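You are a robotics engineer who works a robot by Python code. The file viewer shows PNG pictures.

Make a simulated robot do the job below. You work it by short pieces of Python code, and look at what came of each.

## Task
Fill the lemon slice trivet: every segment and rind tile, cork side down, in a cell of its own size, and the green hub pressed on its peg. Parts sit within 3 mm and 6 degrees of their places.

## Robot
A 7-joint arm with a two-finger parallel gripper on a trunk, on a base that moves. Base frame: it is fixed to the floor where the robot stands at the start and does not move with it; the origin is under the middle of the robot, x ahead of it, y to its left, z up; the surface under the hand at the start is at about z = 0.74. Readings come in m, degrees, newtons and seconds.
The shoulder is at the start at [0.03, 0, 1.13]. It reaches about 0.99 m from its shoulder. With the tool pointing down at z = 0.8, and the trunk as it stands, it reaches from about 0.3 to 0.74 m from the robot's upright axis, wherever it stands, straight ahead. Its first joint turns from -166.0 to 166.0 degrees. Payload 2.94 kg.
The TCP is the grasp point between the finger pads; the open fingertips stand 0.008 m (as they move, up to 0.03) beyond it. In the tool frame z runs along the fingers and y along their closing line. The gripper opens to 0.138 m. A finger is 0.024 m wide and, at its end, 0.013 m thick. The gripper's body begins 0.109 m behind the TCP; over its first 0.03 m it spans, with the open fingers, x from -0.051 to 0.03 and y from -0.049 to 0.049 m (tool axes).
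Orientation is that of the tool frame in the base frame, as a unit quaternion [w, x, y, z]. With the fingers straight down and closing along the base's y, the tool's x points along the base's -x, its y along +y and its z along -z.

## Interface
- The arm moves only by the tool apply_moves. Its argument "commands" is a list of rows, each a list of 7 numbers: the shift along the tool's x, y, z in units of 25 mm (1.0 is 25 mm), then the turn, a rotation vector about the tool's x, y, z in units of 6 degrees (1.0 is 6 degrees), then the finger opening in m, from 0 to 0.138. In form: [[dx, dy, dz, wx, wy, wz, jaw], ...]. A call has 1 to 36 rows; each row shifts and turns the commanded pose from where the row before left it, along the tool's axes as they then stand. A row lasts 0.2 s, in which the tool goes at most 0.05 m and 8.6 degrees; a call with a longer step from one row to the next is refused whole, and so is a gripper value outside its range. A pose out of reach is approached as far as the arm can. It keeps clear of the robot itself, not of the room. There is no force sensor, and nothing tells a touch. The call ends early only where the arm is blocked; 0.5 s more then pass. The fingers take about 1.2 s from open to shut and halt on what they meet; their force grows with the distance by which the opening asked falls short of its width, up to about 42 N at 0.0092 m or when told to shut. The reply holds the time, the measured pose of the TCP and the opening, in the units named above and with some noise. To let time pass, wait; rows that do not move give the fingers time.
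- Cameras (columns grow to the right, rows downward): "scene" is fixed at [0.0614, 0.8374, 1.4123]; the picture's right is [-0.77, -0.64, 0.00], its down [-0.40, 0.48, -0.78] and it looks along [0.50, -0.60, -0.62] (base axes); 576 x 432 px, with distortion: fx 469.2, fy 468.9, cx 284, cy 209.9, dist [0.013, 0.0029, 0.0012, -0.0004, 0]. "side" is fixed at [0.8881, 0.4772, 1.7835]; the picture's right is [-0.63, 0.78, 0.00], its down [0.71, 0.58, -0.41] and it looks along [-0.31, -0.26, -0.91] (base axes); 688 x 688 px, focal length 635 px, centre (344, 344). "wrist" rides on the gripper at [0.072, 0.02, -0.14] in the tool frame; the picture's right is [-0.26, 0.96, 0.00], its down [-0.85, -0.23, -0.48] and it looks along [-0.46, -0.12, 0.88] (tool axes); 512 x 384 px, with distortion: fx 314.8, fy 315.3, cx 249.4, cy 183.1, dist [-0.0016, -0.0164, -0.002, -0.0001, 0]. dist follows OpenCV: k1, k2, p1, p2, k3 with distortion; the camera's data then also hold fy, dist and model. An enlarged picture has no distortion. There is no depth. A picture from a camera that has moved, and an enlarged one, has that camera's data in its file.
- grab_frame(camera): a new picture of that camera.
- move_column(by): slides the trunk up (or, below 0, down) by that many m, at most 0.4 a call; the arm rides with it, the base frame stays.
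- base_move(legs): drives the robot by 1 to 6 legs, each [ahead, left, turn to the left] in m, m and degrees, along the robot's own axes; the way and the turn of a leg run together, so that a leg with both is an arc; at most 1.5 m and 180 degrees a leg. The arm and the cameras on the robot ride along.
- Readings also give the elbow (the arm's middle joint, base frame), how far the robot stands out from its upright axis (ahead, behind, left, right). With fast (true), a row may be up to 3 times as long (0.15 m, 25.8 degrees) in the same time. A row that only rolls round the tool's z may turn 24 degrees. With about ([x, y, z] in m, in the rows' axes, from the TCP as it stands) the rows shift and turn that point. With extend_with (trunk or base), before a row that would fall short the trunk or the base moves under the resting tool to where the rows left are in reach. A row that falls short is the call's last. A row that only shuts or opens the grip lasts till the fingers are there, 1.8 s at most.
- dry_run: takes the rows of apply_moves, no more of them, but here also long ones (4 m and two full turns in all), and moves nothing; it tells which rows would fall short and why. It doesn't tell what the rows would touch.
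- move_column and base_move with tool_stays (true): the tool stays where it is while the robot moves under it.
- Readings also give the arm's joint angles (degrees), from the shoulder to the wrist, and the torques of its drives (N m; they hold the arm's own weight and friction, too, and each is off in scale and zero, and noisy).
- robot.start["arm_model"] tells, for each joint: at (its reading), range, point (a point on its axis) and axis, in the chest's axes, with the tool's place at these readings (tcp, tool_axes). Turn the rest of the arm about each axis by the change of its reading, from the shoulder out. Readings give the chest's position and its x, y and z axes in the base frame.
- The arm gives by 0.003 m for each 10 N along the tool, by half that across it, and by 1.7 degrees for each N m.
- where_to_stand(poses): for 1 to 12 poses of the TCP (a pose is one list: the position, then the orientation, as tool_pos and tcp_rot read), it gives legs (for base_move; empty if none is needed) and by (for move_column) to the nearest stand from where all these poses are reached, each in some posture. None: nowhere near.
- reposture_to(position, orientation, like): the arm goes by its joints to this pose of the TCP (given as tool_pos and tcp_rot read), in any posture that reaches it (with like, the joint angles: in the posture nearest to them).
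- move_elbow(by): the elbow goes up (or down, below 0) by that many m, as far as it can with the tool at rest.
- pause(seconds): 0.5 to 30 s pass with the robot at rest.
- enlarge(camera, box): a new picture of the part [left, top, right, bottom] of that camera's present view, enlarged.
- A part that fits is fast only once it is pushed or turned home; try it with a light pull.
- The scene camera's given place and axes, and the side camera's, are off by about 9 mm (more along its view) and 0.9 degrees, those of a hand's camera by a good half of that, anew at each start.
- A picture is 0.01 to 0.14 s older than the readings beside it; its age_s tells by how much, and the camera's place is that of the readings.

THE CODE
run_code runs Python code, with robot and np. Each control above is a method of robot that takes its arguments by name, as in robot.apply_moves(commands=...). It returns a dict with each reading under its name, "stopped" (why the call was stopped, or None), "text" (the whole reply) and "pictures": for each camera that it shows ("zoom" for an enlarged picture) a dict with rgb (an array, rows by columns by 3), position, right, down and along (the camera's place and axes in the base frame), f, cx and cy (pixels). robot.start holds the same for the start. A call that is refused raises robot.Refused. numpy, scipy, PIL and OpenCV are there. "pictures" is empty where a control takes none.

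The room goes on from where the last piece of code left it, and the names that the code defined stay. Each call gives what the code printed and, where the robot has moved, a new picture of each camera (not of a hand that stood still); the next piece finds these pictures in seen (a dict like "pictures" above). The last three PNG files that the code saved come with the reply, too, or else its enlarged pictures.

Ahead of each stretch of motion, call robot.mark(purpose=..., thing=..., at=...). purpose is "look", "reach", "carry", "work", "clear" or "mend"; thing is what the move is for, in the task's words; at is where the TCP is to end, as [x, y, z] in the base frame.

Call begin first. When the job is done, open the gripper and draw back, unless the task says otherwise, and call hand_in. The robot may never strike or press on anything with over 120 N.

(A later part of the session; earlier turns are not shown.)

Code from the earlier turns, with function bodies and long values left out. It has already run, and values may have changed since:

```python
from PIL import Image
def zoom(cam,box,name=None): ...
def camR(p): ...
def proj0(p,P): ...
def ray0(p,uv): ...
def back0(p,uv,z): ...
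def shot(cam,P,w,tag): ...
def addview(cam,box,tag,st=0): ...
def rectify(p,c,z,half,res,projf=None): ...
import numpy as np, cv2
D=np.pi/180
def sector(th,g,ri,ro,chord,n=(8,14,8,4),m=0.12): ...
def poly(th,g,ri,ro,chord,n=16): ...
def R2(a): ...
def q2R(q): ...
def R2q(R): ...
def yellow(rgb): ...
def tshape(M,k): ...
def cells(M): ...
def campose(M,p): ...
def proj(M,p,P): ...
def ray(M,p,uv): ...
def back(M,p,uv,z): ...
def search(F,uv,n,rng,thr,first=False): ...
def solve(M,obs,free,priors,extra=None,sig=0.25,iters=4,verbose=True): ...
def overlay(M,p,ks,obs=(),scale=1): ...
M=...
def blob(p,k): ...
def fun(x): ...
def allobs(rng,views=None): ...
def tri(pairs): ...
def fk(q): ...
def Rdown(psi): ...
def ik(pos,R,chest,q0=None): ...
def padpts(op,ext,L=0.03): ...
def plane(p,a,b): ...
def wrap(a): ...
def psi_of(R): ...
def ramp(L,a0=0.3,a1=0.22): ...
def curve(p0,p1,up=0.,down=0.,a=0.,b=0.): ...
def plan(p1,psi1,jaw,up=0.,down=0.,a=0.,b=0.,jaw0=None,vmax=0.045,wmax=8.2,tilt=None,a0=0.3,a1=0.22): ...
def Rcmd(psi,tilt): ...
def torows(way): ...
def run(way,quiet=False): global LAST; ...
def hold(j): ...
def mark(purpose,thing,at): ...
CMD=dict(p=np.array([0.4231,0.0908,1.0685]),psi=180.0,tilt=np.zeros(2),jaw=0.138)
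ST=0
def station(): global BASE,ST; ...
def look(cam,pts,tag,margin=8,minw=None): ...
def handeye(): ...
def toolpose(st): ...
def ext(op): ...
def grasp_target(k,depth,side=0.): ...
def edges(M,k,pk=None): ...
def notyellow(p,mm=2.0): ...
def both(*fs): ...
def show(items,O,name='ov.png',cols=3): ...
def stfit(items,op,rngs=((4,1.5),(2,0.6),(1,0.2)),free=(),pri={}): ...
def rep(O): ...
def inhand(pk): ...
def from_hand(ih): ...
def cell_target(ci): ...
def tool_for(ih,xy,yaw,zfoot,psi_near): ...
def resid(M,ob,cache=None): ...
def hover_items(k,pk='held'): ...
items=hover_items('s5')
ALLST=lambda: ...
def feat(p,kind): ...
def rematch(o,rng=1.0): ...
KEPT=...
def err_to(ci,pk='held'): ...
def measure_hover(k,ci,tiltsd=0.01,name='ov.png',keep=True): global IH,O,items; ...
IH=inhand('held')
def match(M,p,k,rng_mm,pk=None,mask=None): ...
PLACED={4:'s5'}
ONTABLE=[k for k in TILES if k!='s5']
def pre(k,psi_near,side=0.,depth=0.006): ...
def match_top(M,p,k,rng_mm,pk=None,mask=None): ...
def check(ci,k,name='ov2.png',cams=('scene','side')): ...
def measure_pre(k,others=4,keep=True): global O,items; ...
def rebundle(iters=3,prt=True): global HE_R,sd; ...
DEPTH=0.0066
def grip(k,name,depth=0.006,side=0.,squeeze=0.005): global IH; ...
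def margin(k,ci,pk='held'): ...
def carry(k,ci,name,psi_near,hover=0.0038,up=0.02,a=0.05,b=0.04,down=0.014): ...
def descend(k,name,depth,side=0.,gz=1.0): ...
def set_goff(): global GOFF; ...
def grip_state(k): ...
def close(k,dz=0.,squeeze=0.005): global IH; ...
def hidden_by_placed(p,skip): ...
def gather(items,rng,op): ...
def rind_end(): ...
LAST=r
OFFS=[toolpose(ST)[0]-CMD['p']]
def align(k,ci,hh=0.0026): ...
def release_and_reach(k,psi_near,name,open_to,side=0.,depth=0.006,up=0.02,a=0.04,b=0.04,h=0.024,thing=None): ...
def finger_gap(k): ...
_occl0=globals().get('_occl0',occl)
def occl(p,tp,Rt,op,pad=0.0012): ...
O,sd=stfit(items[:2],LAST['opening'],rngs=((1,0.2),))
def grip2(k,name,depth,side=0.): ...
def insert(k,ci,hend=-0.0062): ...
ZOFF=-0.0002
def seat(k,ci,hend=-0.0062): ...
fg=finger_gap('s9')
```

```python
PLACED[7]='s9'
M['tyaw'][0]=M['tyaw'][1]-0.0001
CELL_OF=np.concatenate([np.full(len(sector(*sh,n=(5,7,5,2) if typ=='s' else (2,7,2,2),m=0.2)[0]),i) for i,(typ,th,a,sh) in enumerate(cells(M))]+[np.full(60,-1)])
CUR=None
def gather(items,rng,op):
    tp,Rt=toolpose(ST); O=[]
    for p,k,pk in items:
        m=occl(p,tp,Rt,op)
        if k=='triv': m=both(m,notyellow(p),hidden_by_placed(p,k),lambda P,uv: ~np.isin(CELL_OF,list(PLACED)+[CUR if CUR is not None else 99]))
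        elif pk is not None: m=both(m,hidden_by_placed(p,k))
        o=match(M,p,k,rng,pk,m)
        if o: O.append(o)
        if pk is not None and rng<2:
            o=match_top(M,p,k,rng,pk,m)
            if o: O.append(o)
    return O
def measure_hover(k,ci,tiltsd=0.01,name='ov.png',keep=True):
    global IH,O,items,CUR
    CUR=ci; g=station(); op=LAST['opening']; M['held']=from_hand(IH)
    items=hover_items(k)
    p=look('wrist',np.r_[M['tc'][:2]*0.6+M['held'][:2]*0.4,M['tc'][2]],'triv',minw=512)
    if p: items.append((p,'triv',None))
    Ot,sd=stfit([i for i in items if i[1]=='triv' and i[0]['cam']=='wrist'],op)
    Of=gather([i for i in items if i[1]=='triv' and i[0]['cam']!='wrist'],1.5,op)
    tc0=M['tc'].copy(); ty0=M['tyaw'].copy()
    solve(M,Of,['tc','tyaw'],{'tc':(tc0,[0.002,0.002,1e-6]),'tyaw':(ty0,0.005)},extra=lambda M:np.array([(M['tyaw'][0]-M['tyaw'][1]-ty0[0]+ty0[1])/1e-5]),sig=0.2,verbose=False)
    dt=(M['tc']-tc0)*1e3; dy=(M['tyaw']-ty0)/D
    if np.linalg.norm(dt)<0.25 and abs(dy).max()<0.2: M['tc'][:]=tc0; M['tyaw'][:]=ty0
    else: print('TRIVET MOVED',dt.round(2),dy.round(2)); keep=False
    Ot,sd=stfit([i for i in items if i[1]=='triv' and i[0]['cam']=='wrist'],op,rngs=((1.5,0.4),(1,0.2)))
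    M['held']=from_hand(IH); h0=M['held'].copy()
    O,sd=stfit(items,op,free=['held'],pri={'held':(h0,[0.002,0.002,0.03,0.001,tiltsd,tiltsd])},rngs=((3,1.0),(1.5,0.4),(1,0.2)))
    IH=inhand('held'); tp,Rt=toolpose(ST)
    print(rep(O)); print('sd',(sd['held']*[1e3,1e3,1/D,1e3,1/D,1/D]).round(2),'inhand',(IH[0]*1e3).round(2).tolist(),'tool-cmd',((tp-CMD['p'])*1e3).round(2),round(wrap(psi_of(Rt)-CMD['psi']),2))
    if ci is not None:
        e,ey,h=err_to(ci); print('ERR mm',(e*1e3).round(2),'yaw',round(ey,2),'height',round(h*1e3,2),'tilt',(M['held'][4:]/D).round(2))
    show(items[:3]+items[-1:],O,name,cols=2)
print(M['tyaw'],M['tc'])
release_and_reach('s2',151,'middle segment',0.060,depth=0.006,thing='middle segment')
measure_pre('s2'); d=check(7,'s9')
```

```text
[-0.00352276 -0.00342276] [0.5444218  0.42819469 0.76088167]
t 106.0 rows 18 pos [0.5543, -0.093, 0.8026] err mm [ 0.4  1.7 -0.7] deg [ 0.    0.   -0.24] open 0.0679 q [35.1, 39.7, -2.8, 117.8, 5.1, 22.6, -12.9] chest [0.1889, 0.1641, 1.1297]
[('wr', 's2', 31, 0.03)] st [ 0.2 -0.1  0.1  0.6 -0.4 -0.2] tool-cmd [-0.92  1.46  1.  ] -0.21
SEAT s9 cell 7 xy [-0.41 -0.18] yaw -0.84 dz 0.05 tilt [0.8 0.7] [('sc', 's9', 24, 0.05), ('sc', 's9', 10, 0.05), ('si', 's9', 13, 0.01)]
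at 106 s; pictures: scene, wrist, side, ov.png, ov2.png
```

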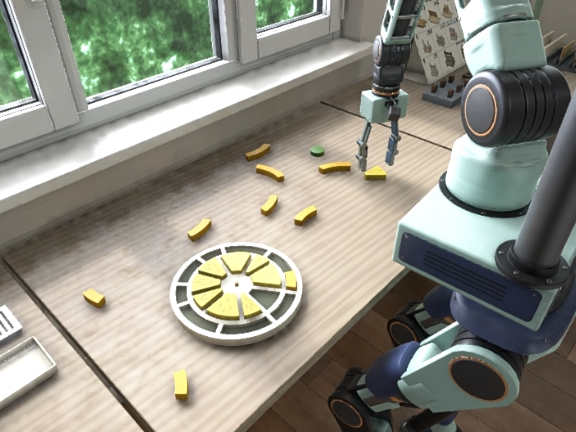

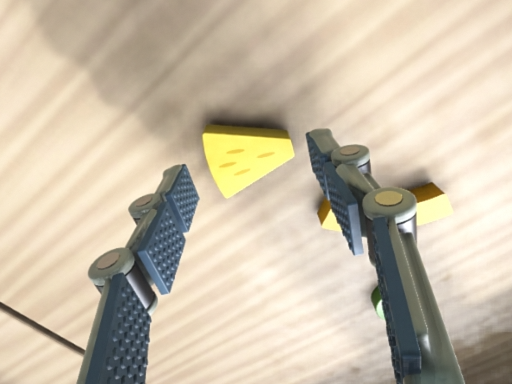

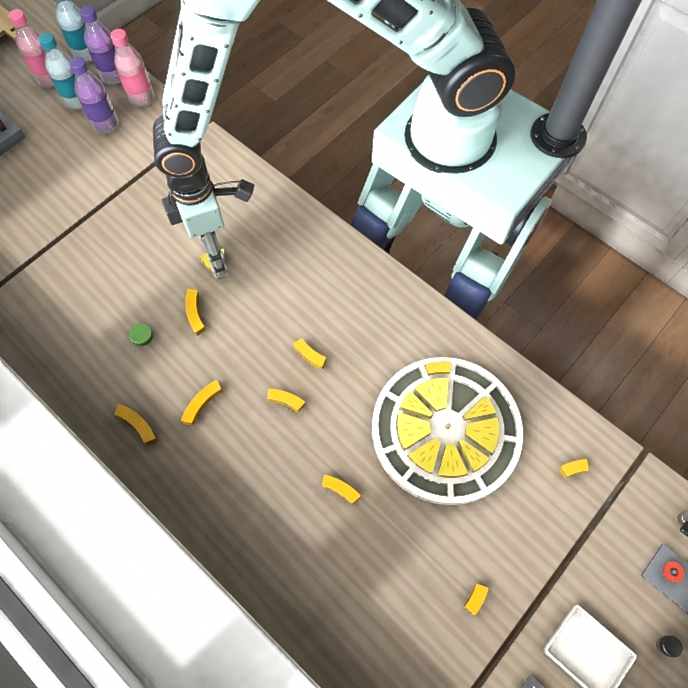

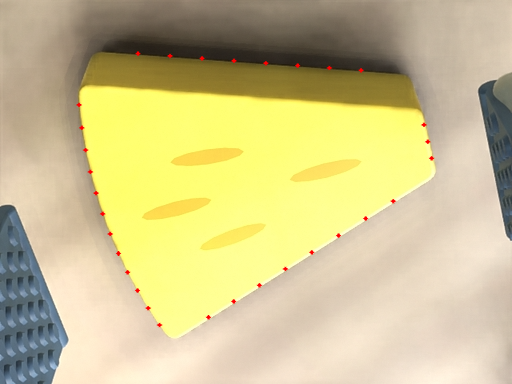

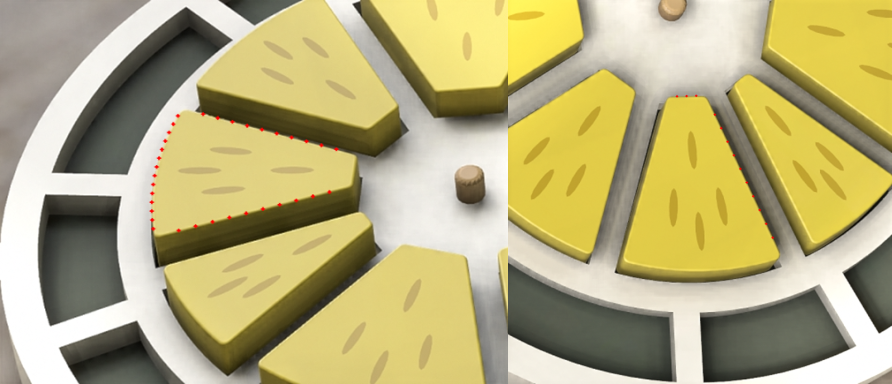

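```python
BASEXY=np.array([0.189,0.164])
_curve0=globals().get('_curve0',curve)
def curve(p0,p1,up=0.,down=0.,a=0.,b=0.):
    P,s=_curve0(p0,p1,up,down,a,b)
    r=np.linalg.norm(P[:,:2]-BASEXY,axis=1); need=min(r[0],r[-1],0.40)
    if r.min()<need-0.005:   # keep the way out from the body
        i=np.argmin(r); u=(P[i,:2]-BASEXY)/r[i]; w=4*s*(1-s); P=P.copy(); P[:,:2]+=np.outer(w,u)*(need-r[i])/max(w[i],0.5)
    return P,s
grip('s2','middle segment',depth=0.006); carry('s2',2,'middle segment',101,down=0.016)
CI=2; fg=finger_gap('s2'); print('finger gap',fg)
if fg>1.0: seat('s2',2)
```

```text
t 107.6 rows 5 pos [0.5546, -0.0967, 0.7772] err mm [-1.1 -0.7 -1.1] deg [ 0.08 -0.14  0.13] open 0.054 q [35.7, 43.5, -2.4, 116.5, 5.0, 20.0, -13.5] chest [0.189, 0.1641, 1.1297]
t 111.7 rows 19 pos [0.4881, 0.4182, 0.8024] err mm [ 2.3  0.6 -0. ] deg [ 0.09 -0.07 -0.09] open 0.054 q [-57.9, 37.3, -16.1, 127.7, 31.9, 18.6, 93.8] chest [0.1889, 0.164, 1.1297]
[('wr', 's2', 26, 0.06), ('wr', 's2', 10, 0.04), ('sc', 's2', 15, 0.03), ('sc', 's2', 13, 0.06), ('sc', 'triv', 47, 0.05), ('si', 'triv', 37, 0.02), ('wr', 'triv', 57, 0.04), ('wr', 'triv', 67, 0.11)]
sd [0.13 0.14 0.23 0.23 0.26 0.42] inhand [-0.34, 0.78, 36.5] tool-cmd [1.3  1.35 0.59] -0.09
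ERR mm [0.36 1.48] yaw 0.01 height 5.63 tilt [0.71 0.12]
margin -0.52
finger gap 4.449272281451961
t 112.4 rows 2 pos [0.4867, 0.4177, 0.8005] err mm [1.1 1.1 0.5] deg [ 0.1  -0.23 -0.08] open 0.054 q [-57.5, 37.5, -15.6, 128.0, 32.1, 17.9, 93.4] chest [0.189, 0.164, 1.1297]
[('wr', 's2', 26, 0.04), ('wr', 's2', 10, 0.07), ('sc', 's2', 21, 0.06), ('sc', 's2', 13, 0.05), ('wr', 'triv', 3, 0.01), ('sc', 'triv', 44, 0.08), ('si', 'triv', 39, 0.02), ('wr', 'triv', 55, 0.04), ('wr', 'triv', 59, 0.07)]
sd [0.11 0.13 0.21 0.19 0.24 0.34] inhand [-0.3, 0.75, 36.48] tool-cmd [0.4  0.98 0.5 ] -0.09
ERR mm [-0.81  0.17] yaw -0.0 height 3.14 tilt [0.86 0.24]
asked [-0.24 -0.99 -2.43] got [-1.14 -1.36 -2.51] margin 0.19
t 113.3 rows 4 pos [0.4861, 0.4172, 0.7914] err mm [0.1 0.7 0.3] deg [ 0.09 -0.07 -0.08] open 0.054 q [-56.5, 38.7, -14.5, 127.8, 32.7, 16.8, 92.7] chest [0.189, 0.1641, 1.1297]
[('wr', 's2', 16, 0.04), ('wr', 's2', 10, 0.08), ('sc', 's2', 7, 0.02), ('sc', 's2', 13, 0.06), ('sc', 'triv', 46, 0.05), ('si', 'triv', 39, 0.02), ('wr', 'triv', 52, 0.03), ('wr', 'triv', 49, 0.06)]
sd [0.11 0.21 0.22 0.22 0.29 0.3 ] inhand [-0.28, 0.84, 36.32] tool-cmd [-0.01  0.76  1.51] -0.09
ERR mm [-0.76 -0.14] yaw -0.01 height -4.55 tilt [0.88 0.37]
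slip in hand [ 0.02  0.09 -0.15]
at 113 s; pictures: scene, wrist, side, ov.png
```

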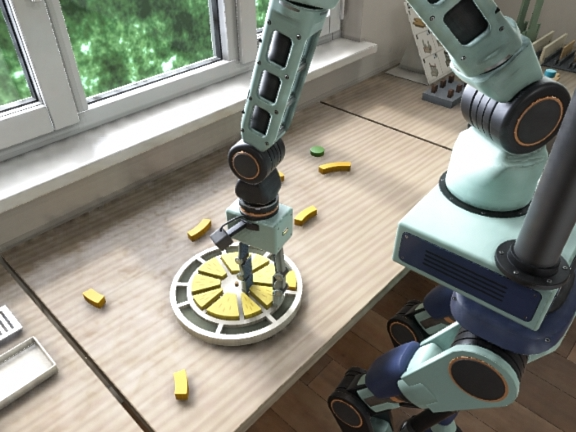

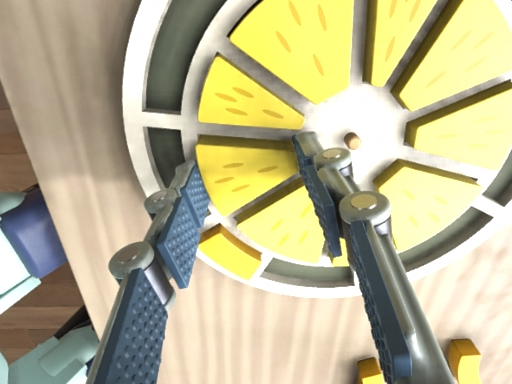

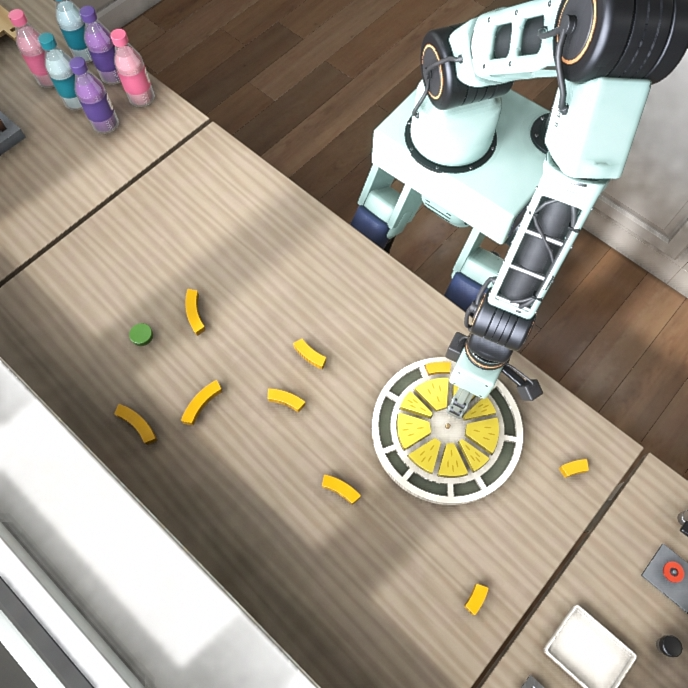

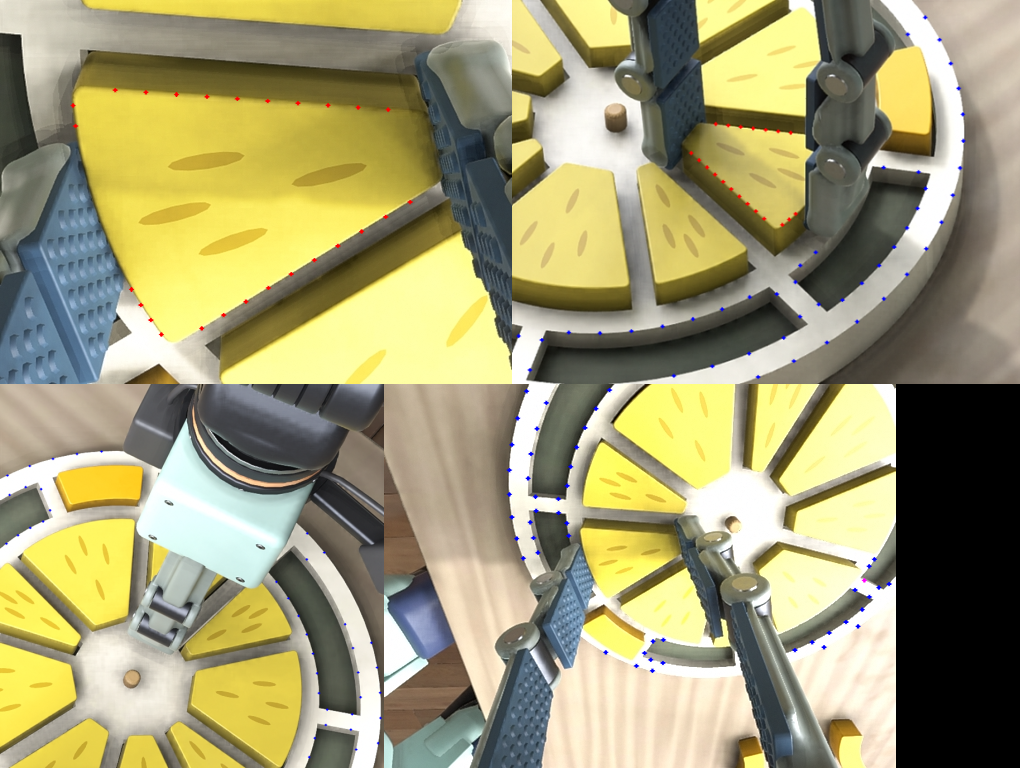

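```python
PLACED[2]='s2'
release_and_reach('r7',99,'middle rind tile',0.060,depth=0.0045,thing='middle segment')
measure_pre('r7'); d=check(2,'s2')
def landmark(ci,k,cams=('scene','side')):
    pk='p_'+k; xy,a=cell_target(ci); x0=M[pk].copy() if pk in M else np.r_[xy,a,0,0,0]
    M[pk]=np.r_[x0[:3],M['tc'][2]-DEPTH+0.0001,0,0]; h0=M[pk].copy()
    it=[(look(c,edges(M,k,pk)[0],k,margin=4,minw=72),k,pk) for c in cams]
    for rng,sig in ((1.5,0.5),(1,0.2)):
        Oc=gather(it,rng,LAST['opening']); solve(M,Oc,[pk],{pk:(h0,[0.002,0.002,0.03,0.0001,0.002,0.002])},sig=sig,iters=3,verbose=False)
    print(k,ci,((M[pk][:2]-xy)*1e3).round(2),round(wrap((M[pk][2]-a)/D),2),'margin',round(margin(k,ci,pk),2),rep(Oc))
for ci,k in PLACED.items(): landmark(ci,k)
Image.fromarray(look('side',M['tc'],'t',minw=168)['rgb']).save('ov3.png')
```

```text
t 116.5 rows 11 pos [0.7335, 0.3521, 0.8066] err mm [ 0.2  0.5 -0.3] deg [-0.1   0.24  0.13] open 0.0339 q [-35.1, 53.5, -21.7, 89.7, 26.3, 42.1, 82.8] chest [0.189, 0.164, 1.1297]
[('wr', 'r7', 29, 0.02)] st [ 0.2  0.3  0.  -1.2  0.4 -0.2] tool-cmd [-0.7   0.42  0.71] 0.11
SEAT s2 cell 2 xy [-0.58 -0.83] yaw -0.21 dz -0.04 tilt [0.4 0.8] [('sc', 's2', 13, 0.03), ('sc', 's2', 20, 0.03), ('si', 's2', 14, 0.02), ('si', 's2', 3, 0.33)]
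s5 4 [-0.43 -0.97] -0.38 margin 0.07 [('sc', 's5', 24, 0.06), ('sc', 's5', 13, 0.45), ('si', 's5', 24, 0.05), ('si', 's5', 10, 0.04)]
s3 5 [-1.51 -0.61] -0.91 margin -1.11 [('sc', 's3', 14, 0.04), ('sc', 's3', 3, 0.37), ('si', 's3', 3, 0.12)]
s1 3 [0.84 0.34] 0.09 margin 0.18 [('sc', 's1', 22, 0.05), ('sc', 's1', 10, 0.28), ('si', 's1', 24, 0.04), ('si', 's1', 10, 0.02)]
r1 12 [0.88 0.37] -0.22 margin -0.05 [('sc', 'r1', 21, 0.06), ('sc', 'r1', 4, 0.16), ('si', 'r1', 20, 0.04), ('si', 'r1', 16, 0.19)]
s4 0 [-0.13 -1.11] 0.05 margin -0.01 [('sc', 's4', 23, 0.07), ('sc', 's4', 14, 0.26), ('si', 's4', 24, 0.03), ('si', 's4', 10, 0.02)]
s8 8 [ 0.17 -0.04] 0.41 margin 0.63 [('sc', 's8', 13, 0.07), ('sc', 's8', 15, 0.36), ('si', 's8', 15, 0.02)]
s6 1 [0.47 0.86] 0.23 margin -0.08 [('sc', 's6', 13, 0.02), ('sc', 's6', 14, 0.17), ('si', 's6', 24, 0.02), ('si', 's6', 3, 0.04)]
s7 6 [0.39 0.62] -0.16 margin 0.41 [('sc', 's7', 24, 0.07), ('sc', 's7', 13, 0.2), ('si', 's7', 23, 0.02)]
s9 7 [-0.29 -0.3 ] -0.85 margin 0.38 [('sc', 's9', 24, 0.09), ('sc', 's9', 10, 0.31), ('si', 's9', 13, 0.02)]
s2 2 [-0.49 -0.8 ] 0.04 margin 0.22 [('sc', 's2', 13, 0.05), ('sc', 's2', 20, 0.19), ('si', 's2', 14, 0.02), ('si', 's2', 3, 0.12)]
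at 117 s; pictures: scene, wrist, side, ov.png, ov2.png, ov3.png
```

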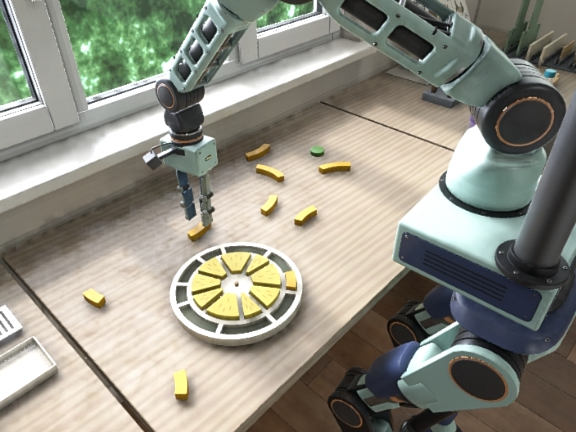

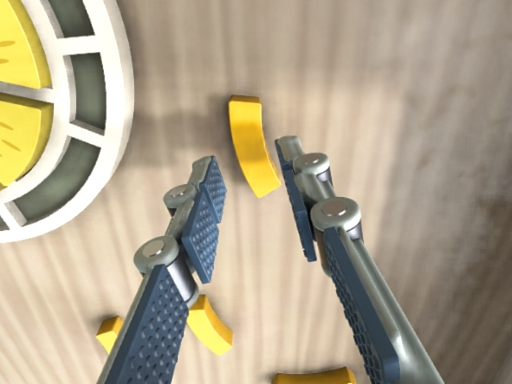

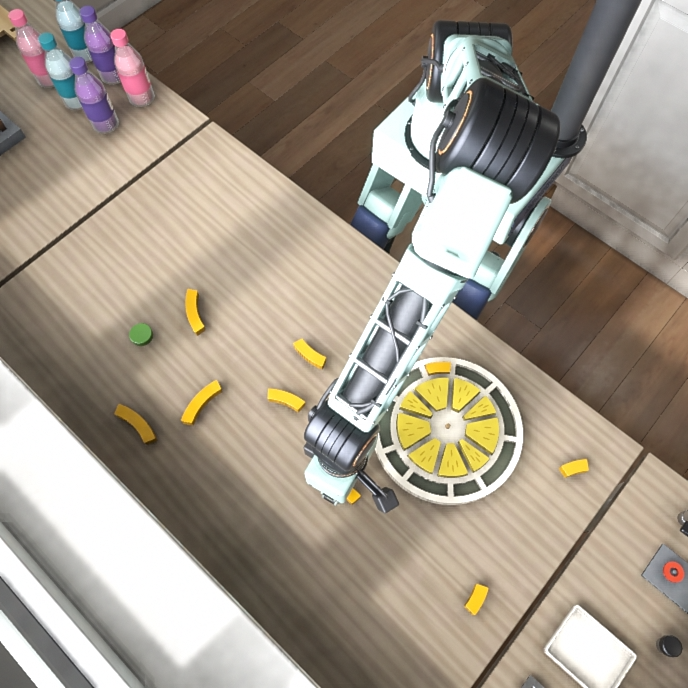

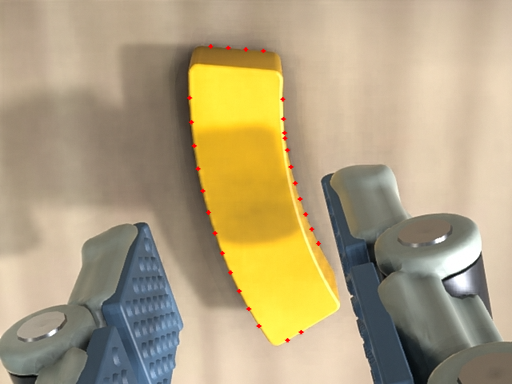

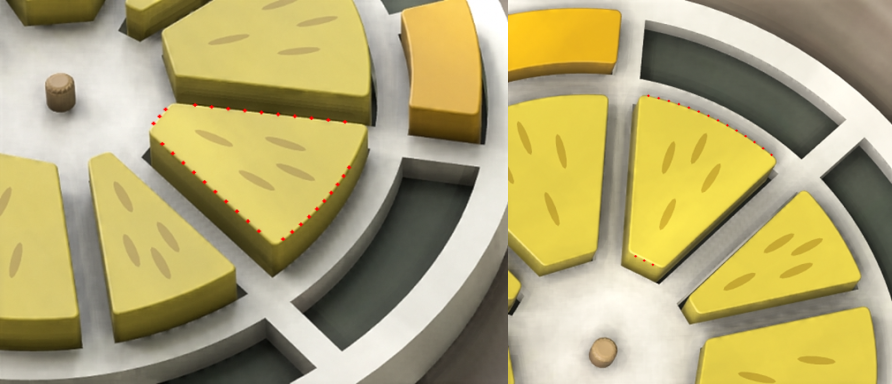

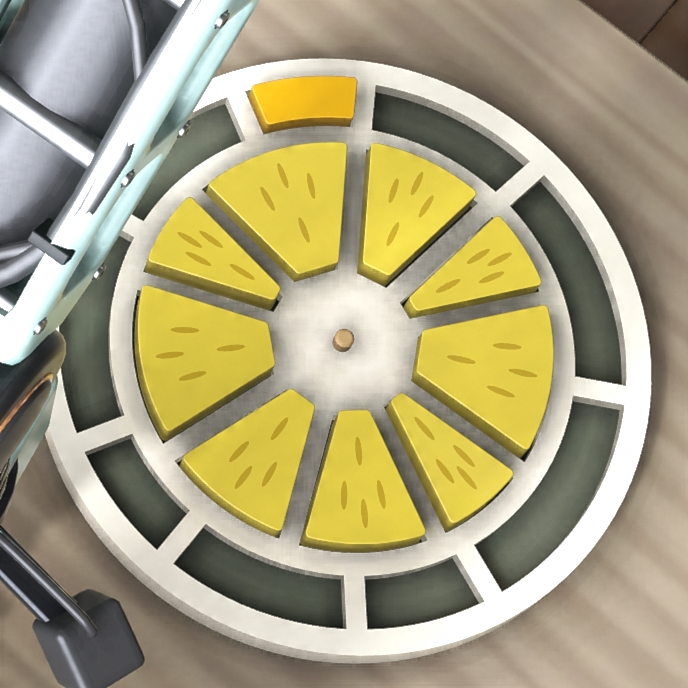

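```python
rs=[]
for ci,k in PLACED.items():
    if k=='s3': continue
    it=[(look('scene',edges(M,k,'p_'+k)[0],k,margin=4,minw=72),k,'p_'+k)]
    for o in gather(it,1.0,LAST['opening']):
        if o.get('top'): rs.append(np.median(resid(M,o)))
print('top edge bias',np.round(rs,2)); TOPB=float(np.median(rs))*1.15
_resid1=globals().get('_resid1',resid)
def resid(M,ob,cache=None): return _resid1(M,ob,cache)-(TOPB if ob.get('top') else 0)
_mp=measure_pre
def measure_pre(k,others=3,keep=False):
    global O,items
    g=station(); op=LAST['opening']; tp,Rt=toolpose(ST)
    items=[(look('wrist',edges(M,k)[0],k,margin=14),k,None)]; cand=[]
    for q in ONTABLE:
        if q==k or q=='hub': continue
        P=edges(M,q)[0]; uv=proj(M,g,P); vis=(uv>3).all(1)&(uv<[509,381]).all(1)&occl(g,tp,Rt,op,0.004)(P,uv)&((P-g['position'])@g['along']>0.05)
        if vis.mean()>0.5 and np.linalg.norm(M[q][:2]-tp[:2])<0.3: cand.append((np.linalg.norm(M[q][:2]-tp[:2]),q))
    for _,q in sorted(cand)[:others]:
        p=look('wrist',edges(M,q)[0],q,margin=14)
        if p: items.append((p,q,None))
    P=edges(M,'triv')[0]; uv=proj(M,g,P); vis=(uv>3).all(1)&(uv<[509,381]).all(1)&((P-g['position'])@g['along']>0.05)
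    if vis.sum()>40 and np.linalg.norm(M['tc'][:2]-tp[:2])<0.3:
        p=look('wrist',P[vis],'triv')
        if p: items.append((p,'triv',None))
    O,sd=stfit(items,op)
    tp,Rt=toolpose(ST); print(rep(O),'st',(M['st%d'%ST]*1e3).round(1),'sd',(sd['st%d'%ST][3:]*1e3).round(2),'tool-cmd',((tp-CMD['p'])*1e3).round(2),round(wrap(psi_of(Rt)-CMD['psi']),2))
    show(items,O,cols=3)
def gather(items,rng,op):
    tp,Rt=toolpose(ST); O=[]
    for p,k,pk in items:
        m=occl(p,tp,Rt,op)
        if k=='triv': m=both(m,notyellow(p),hidden_by_placed(p,k),lambda P,uv: ~np.isin(CELL_OF,list(PLACED)))
        elif pk is not None: m=both(m,hidden_by_placed(p,k))
        o=match(M,p,k,rng,pk,m)
        if o: O.append(o)
        if pk is not None and rng<2:
            o=match_top(M,p,k,rng,pk,m)
            if o: O.append(o)
    return O
def grip2(k,name,depth,side=0.):
    dep=descend(k,name,depth,side,gz=0.6); dz=dep-depth
    close(k,dz=float(np.sign(dz)*(abs(dz)-0.0002)) if (dz>0.0006 or dz<-0.0008) else 0.)
grip2('r7','middle rind tile',0.0044); carry('r7',11,'middle rind tile',100,hover=0.0045,up=0.024,a=0.05,b=0.03,down=0.014)
print('end height',rind_end())
```

```text
top edge bias [0.45 0.28 0.17 0.26 0.36 0.17 0.2  0.31 0.19]
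t 117.6 rows 4 pos [0.735, 0.3513, 0.7833] err mm [ 0.6 -0.7  0.7] deg [-0.09  0.07  0.41] open 0.0339 q [-34.4, 56.4, -20.7, 88.6, 27.1, 40.2, 82.4] chest [0.1889, 0.164, 1.1297]
[('wr', 'r7', 30, 0.06), ('wr', 'triv', 50, 0.05)] st [-1.2 -0.5  0.  -0.5 -0.8 -0.5] sd [0.07 0.11 0.18] tool-cmd [-0.09  0.73  0.54] 0.18
grip depth mm 4.28 tile in hand xy [-0.21 -0.65]
t 118.4 rows 1 pos [0.7349, 0.3512, 0.7832] err mm [ 0.5 -0.8  0.6] deg [ 0.    0.   -0.17] open 0.0205 q [-34.5, 56.4, -20.7, 88.7, 27.2, 40.1, 82.7] chest [0.189, 0.164, 1.1297]
t 121.5 rows 14 pos [0.4416, 0.4092, 0.8067] err mm [ 1.9 -0.8  0.7] deg [0.06 0.25 0.01] open 0.0205 q [-61.0, 33.8, -14.3, 134.8, 33.5, 14.7, 96.5] chest [0.1889, 0.164, 1.1297]
[('wr', 'r7', 16, 0.04), ('wr', 'r7', 4, 0.07), ('sc', 'r7', 15, 0.1), ('sc', 'r7', 9, 0.16), ('si', 'r7', 13, 0.08), ('si', 'r7', 5, 0.09), ('wr', 'triv', 6, 0.02), ('sc', 'triv', 25, 0.04), ('si', 'triv', 35, 0.01), ('wr', 'triv', 45, 0.08), ('wr', 'triv', 45, 0.08)]
sd [0.08 0.07 0.16 0.15 0.27 0.32] inhand [-0.71, 1.75, 40.82] tool-cmd [ 0.8  -0.47  1.97] -0.01
ERR mm [ 0.15 -1.2 ] yaw 0.28 height 6.24 tilt [0.04 0.52]
margin -0.24
end height -0.0016109862273898153
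at 122 s; pictures: scene, wrist, side, ov.png
```

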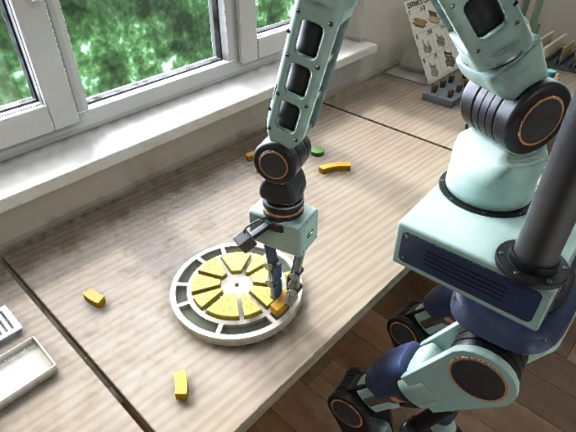

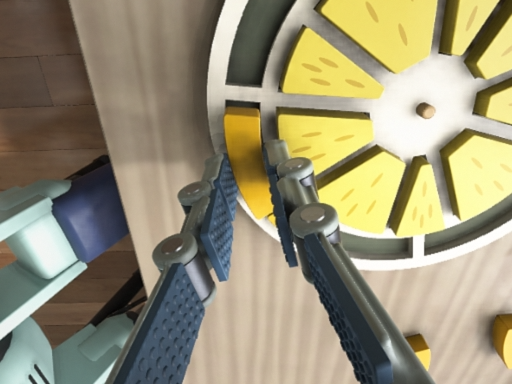

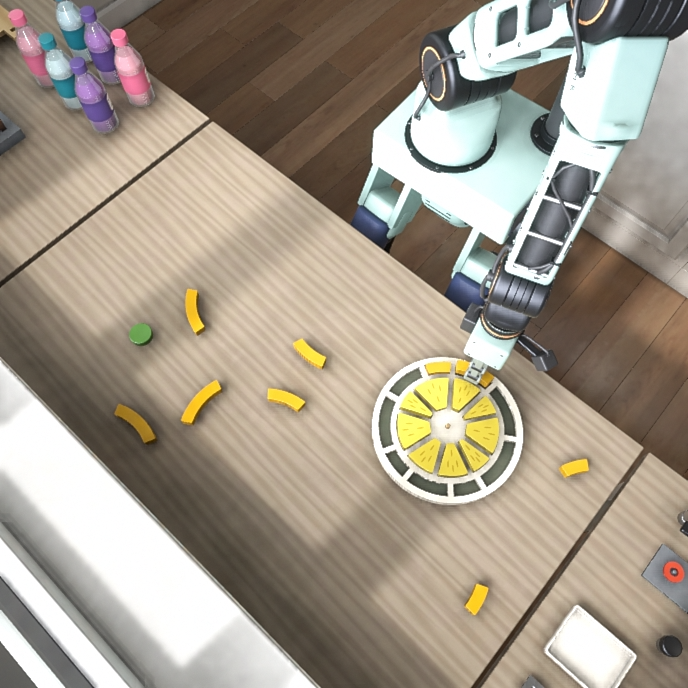

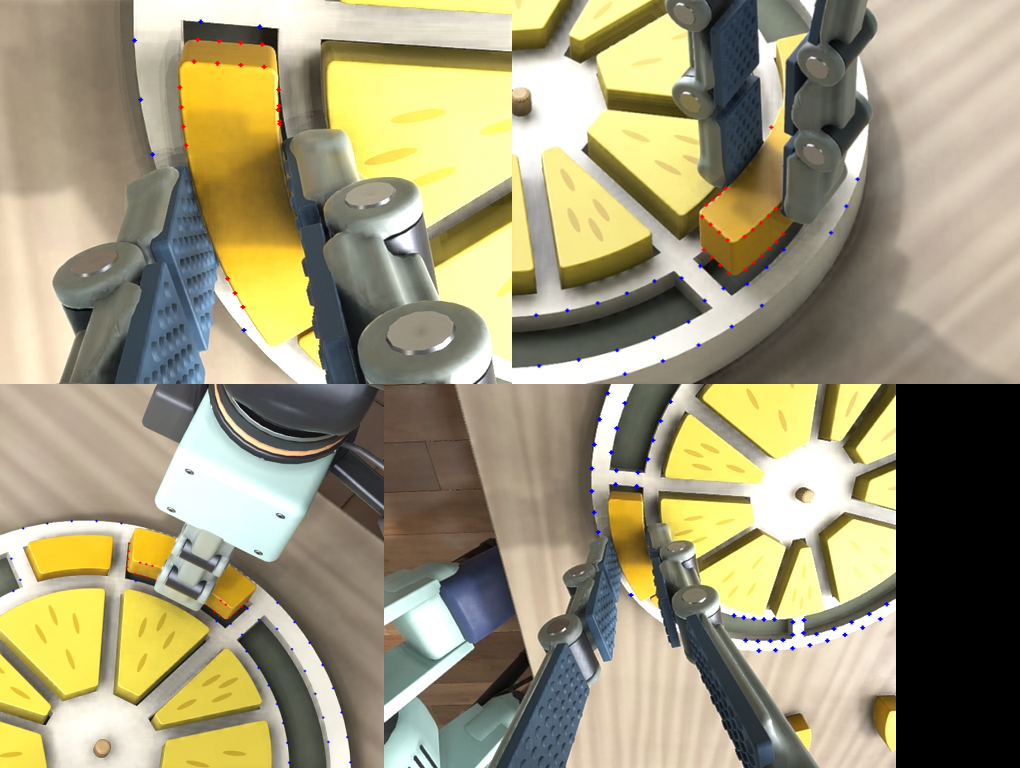

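```python
def seat(k,ci,hend=-0.0062):
    global ZOFF
    m=margin(k,ci); n=1
    if m<(0.45 if err_to(ci)[2]>0.0025 else 0.25): align(k,ci); m=margin(k,ci); n=2
    if m<0.15: print('NOT INSERTED'); return False
    ZOFF=np.mean([o[2] for o in OFFS[-n:]]+[0.0003]); insert(k,ci,hend); return True
seat('r7',11,rind_end())
```

```text
t 122.2 rows 2 pos [0.4419, 0.4092, 0.8041] err mm [ 2.3 -1.6  1. ] deg [-0.1   0.24  0.25] open 0.0205 q [-60.8, 34.4, -13.9, 134.5, 33.7, 14.4, 96.4] chest [0.189, 0.1642, 1.1297]
[('wr', 'r7', 16, 0.05), ('wr', 'r7', 4, 0.06), ('sc', 'r7', 15, 0.1), ('sc', 'r7', 9, 0.13), ('si', 'r7', 13, 0.04), ('si', 'r7', 5, 0.07), ('wr', 'triv', 5, 0.01), ('sc', 'triv', 26, 0.03), ('si', 'triv', 36, 0.03), ('wr', 'triv', 42, 0.06), ('wr', 'triv', 42, 0.07)]
sd [0.08 0.07 0.15 0.15 0.27 0.31] inhand [-0.71, 1.73, 40.94] tool-cmd [1.24 0.07 1.66] 0.25
ERR mm [ 0.43 -0.03] yaw 0.31 height 2.89 tilt [0.03 0.66]
asked [-0.09  0.74 -2.91] got [ 0.35  1.28 -3.23] margin 0.45
t 123.1 rows 3 pos [0.4414, 0.4109, 0.7987] err mm [ 2.   0.1 -0.1] deg [ 0.06  0.25 -0.16] open 0.0205 q [-60.2, 35.3, -13.1, 134.3, 34.5, 13.6, 96.3] chest [0.1889, 0.1641, 1.1297]
[('wr', 'r7', 10, 0.05), ('wr', 'r7', 4, 0.04), ('sc', 'r7', 4, 0.06), ('sc', 'r7', 9, 0.15), ('si', 'r7', 5, 0.03), ('wr', 'triv', 4, 0.01), ('sc', 'triv', 20, 0.09), ('si', 'triv', 33, 0.03), ('wr', 'triv', 40, 0.06), ('wr', 'triv', 37, 0.13)]
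sd [0.17 0.22 0.24 0.24 0.5  0.48] inhand [-0.68, 1.62, 40.9] tool-cmd [0.6  1.02 0.66] -0.09
ERR mm [-0.53  0.98] yaw -0.25 height -2.32 tilt [0.05 0.93]
slip in hand [ 0.03 -0.11 -0.04]
at 123 s; pictures: scene, wrist, side, ov.png
```

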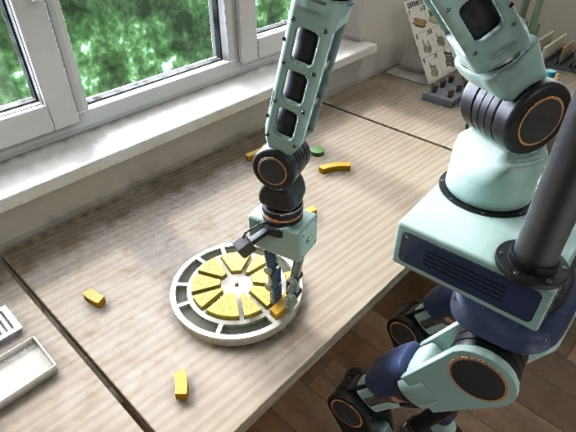

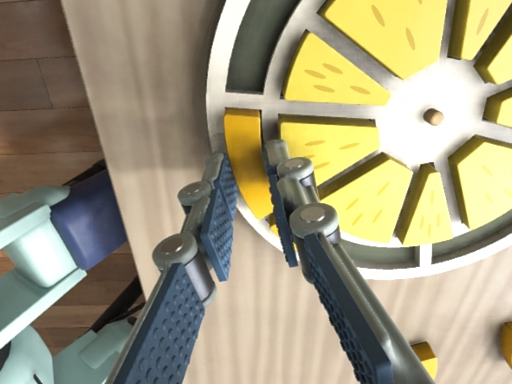

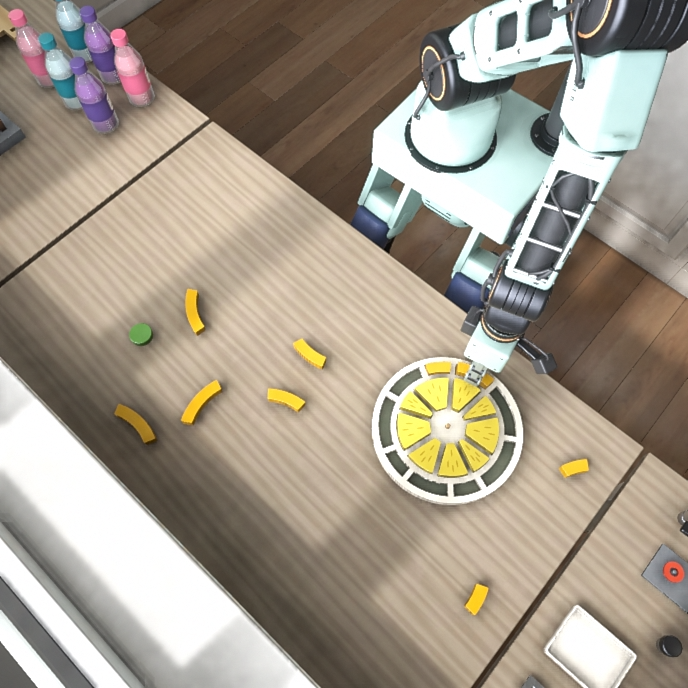

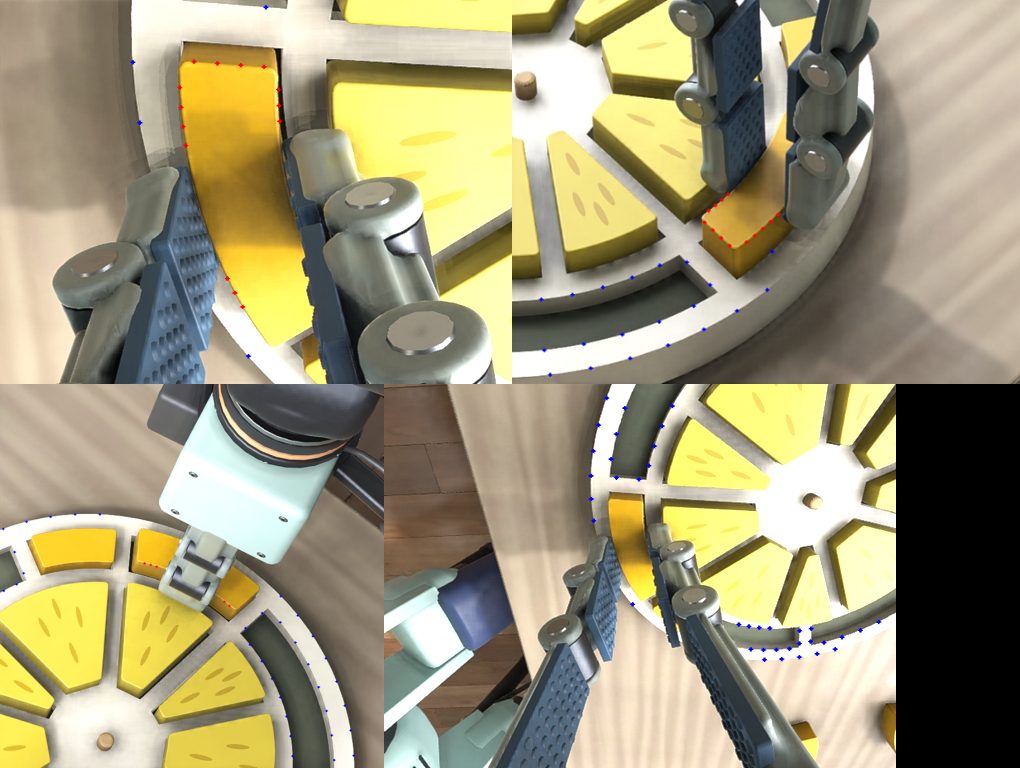

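```python
PLACED[11]='r7'
release_and_reach('r3',89,'middle rind tile',0.027,depth=0.0044,thing='middle rind tile',up=0.012)
measure_pre('r3'); d=check(11,'r7')
```

```text
t 126.4 rows 11 pos [0.5877, 0.1584, 0.8059] err mm [ 3.1 -2.2 -1.1] deg [0.17 0.32 0.07] open 0.0335 q [-14.0, 36.7, -16.4, 128.0, 31.1, 19.3, 62.3] chest [0.1889, 0.164, 1.1297]
[('wr', 'r3', 32, 0.07), ('wr', 'r4', 32, 0.04)] st [ 0.6 -0.2  0.1  0.1  0.6  0.3] sd [0.12 0.15 0.17] tool-cmd [ 1.16 -0.75 -0.17] 0.07
SEAT r7 cell 11 xy [-0.44  0.19] yaw -0.3 dz -0.28 tilt [-0.2  2. ] [('sc', 'r7', 20, 0.06), ('sc', 'r7', 15, 0.05), ('si', 'r7', 16, 0.02), ('si', 'r7', 16, 0.03)]
at 126 s; pictures: scene, wrist, side, ov.png, ov2.png
```

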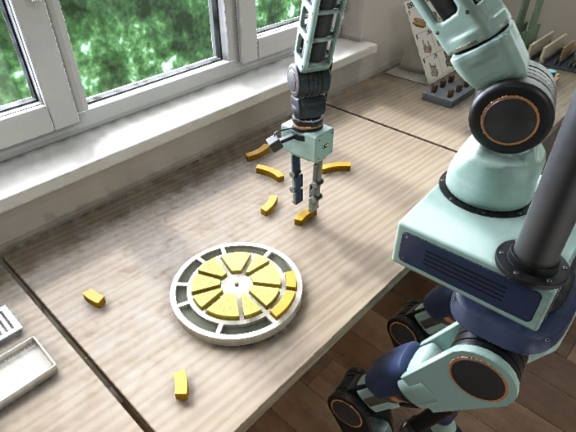

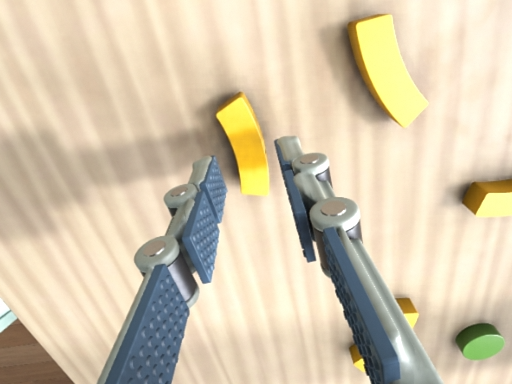

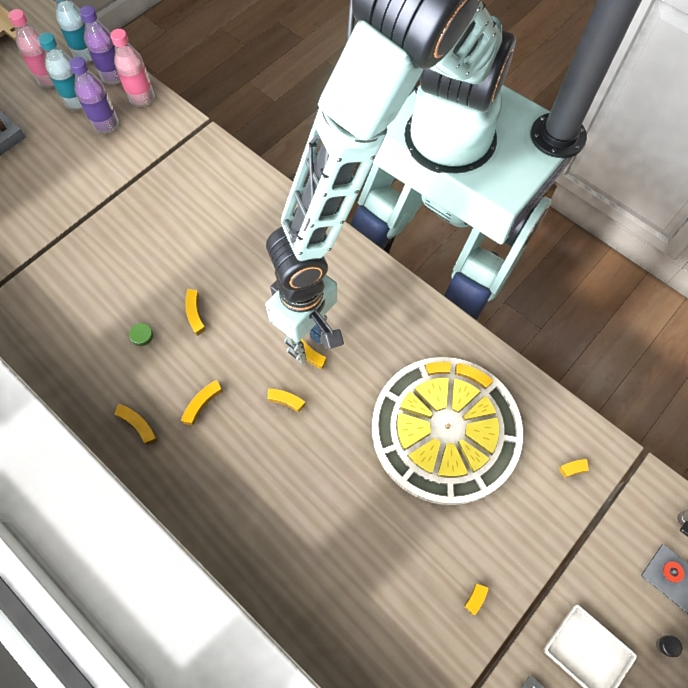

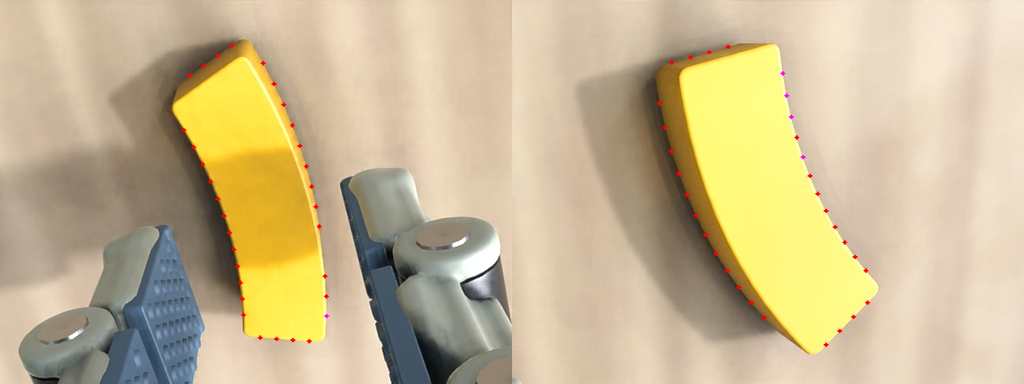

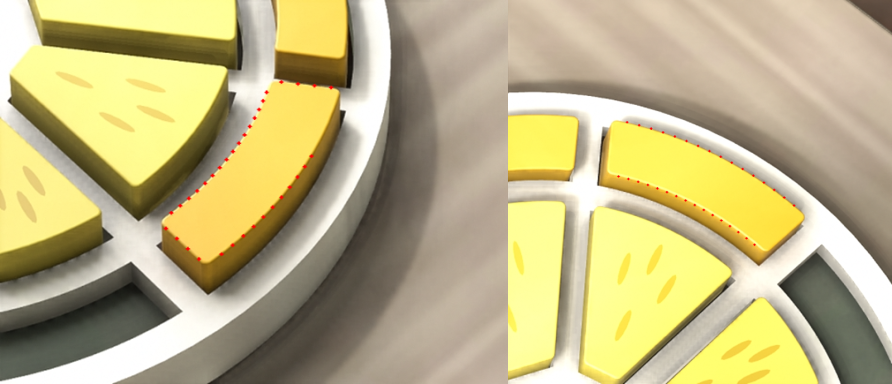

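```python
grip2('r3','middle rind tile',0.0044); carry('r3',16,'middle rind tile',108,hover=0.0042,up=0.024,a=0.045,b=0.03,down=0.014)
print('end height',rind_end()); seat('r3',16,rind_end())
```

```text
t 127.6 rows 4 pos [0.586, 0.1623, 0.7828] err mm [ 1.9  0.3 -0.3] deg [0.17 0.32 0.15] open 0.0335 q [-11.8, 40.0, -13.2, 127.5, 33.0, 15.9, 60.8] chest [0.1889, 0.164, 1.1297]
[('wr', 'r3', 27, 0.07), ('wr', 'r4', 32, 0.06)] st [ 0.4  0.4  1.  -0.9 -0.2 -0.4] sd [0.08 0.12 0.17] tool-cmd [0.32 1.19 0.57] 0.14
grip depth mm 3.74 tile in hand xy [-1.91  0.88]
t 128.3 rows 1 pos [0.5861, 0.1623, 0.7828] err mm [ 2.   0.3 -0.3] deg [0.17 0.32 0.15] open 0.0206 q [-11.8, 40.1, -13.2, 127.5, 33.0, 15.9, 60.8] chest [0.1889, 0.164, 1.1297]
t 131.4 rows 14 pos [0.6426, 0.4623, 0.8066] err mm [0.5 0.5 1.3] deg [-0.05  0.32 -0.15] open 0.0206 q [-48.7, 49.7, -18.6, 96.9, 23.9, 37.7, 89.4] chest [0.1889, 0.164, 1.1297]
[('wr', 'r3', 18, 0.02), ('sc', 'r3', 14, 0.06), ('sc', 'r3', 7, 0.17), ('wr', 'triv', 10, 0.04), ('sc', 'triv', 42, 0.04), ('si', 'triv', 27, 0.03), ('wr', 'triv', 47, 0.05), ('wr', 'triv', 53, 0.05)]
sd [0.11 0.12 0.19 0.2  0.36 0.37] inhand [-2.25, -0.28, 41.09] tool-cmd [-0.12 -0.    1.94] -0.19
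ERR mm [-1.16 -0.34] yaw -0.71 height 5.27 tilt [0.19 0.45]
margin -0.56
end height -0.0018831348976053163
t 132.1 rows 2 pos [0.6429, 0.4633, 0.8036] err mm [0.  1.3 0.4] deg [ 0.02  0.41 -0.18] open 0.0206 q [-48.6, 50.1, -18.4, 96.6, 23.8, 37.5, 89.0] chest [0.1891, 0.1641, 1.1297]
[('wr', 'r3', 18, 0.03), ('sc', 'r3', 14, 0.03), ('sc', 'r3', 7, 0.14), ('wr', 'triv', 8, 0.08), ('sc', 'triv', 44, 0.05), ('si', 'triv', 27, 0.04), ('wr', 'triv', 46, 0.05), ('wr', 'triv', 51, 0.09)]
sd [0.11 0.12 0.19 0.2  0.35 0.37] inhand [-2.24, -0.3, 41.01] tool-cmd [-0.13  0.26  1.1 ] -0.34
ERR mm [-0.45  0.06] yaw -0.3 height 2.38 tilt [0.19 0.59]
asked [ 0.72  0.21 -2.14] got [ 0.72  0.47 -2.97] margin 0.39
t 132.9 rows 3 pos [0.6443, 0.4624, 0.7982] err mm [ 1.2  0.4 -0.7] deg [-0.05  0.32  0.08] open 0.0206 q [-48.3, 50.8, -18.1, 96.2, 23.9, 37.1, 88.5] chest [0.189, 0.1641, 1.1297]
[('wr', 'r3', 9, 0.03), ('sc', 'r3', 4, 0.09), ('sc', 'r3', 7, 0.06), ('wr', 'triv', 6, 0.05), ('sc', 'triv', 48, 0.03), ('si', 'triv', 27, 0.04), ('wr', 'triv', 43, 0.04), ('wr', 'triv', 49, 0.03)]
sd [0.19 0.23 0.24 0.26 0.36 0.53] inhand [-2.91, -0.49, 41.82] tool-cmd [0.5  0.96 0.4 ] 0.03
ERR mm [0.5  0.11] yaw 0.02 height -3.41 tilt [0.29 0.74]
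slip in hand [-0.67 -0.19  0.81]
at 133 s; pictures: scene, wrist, side, ov.png
```

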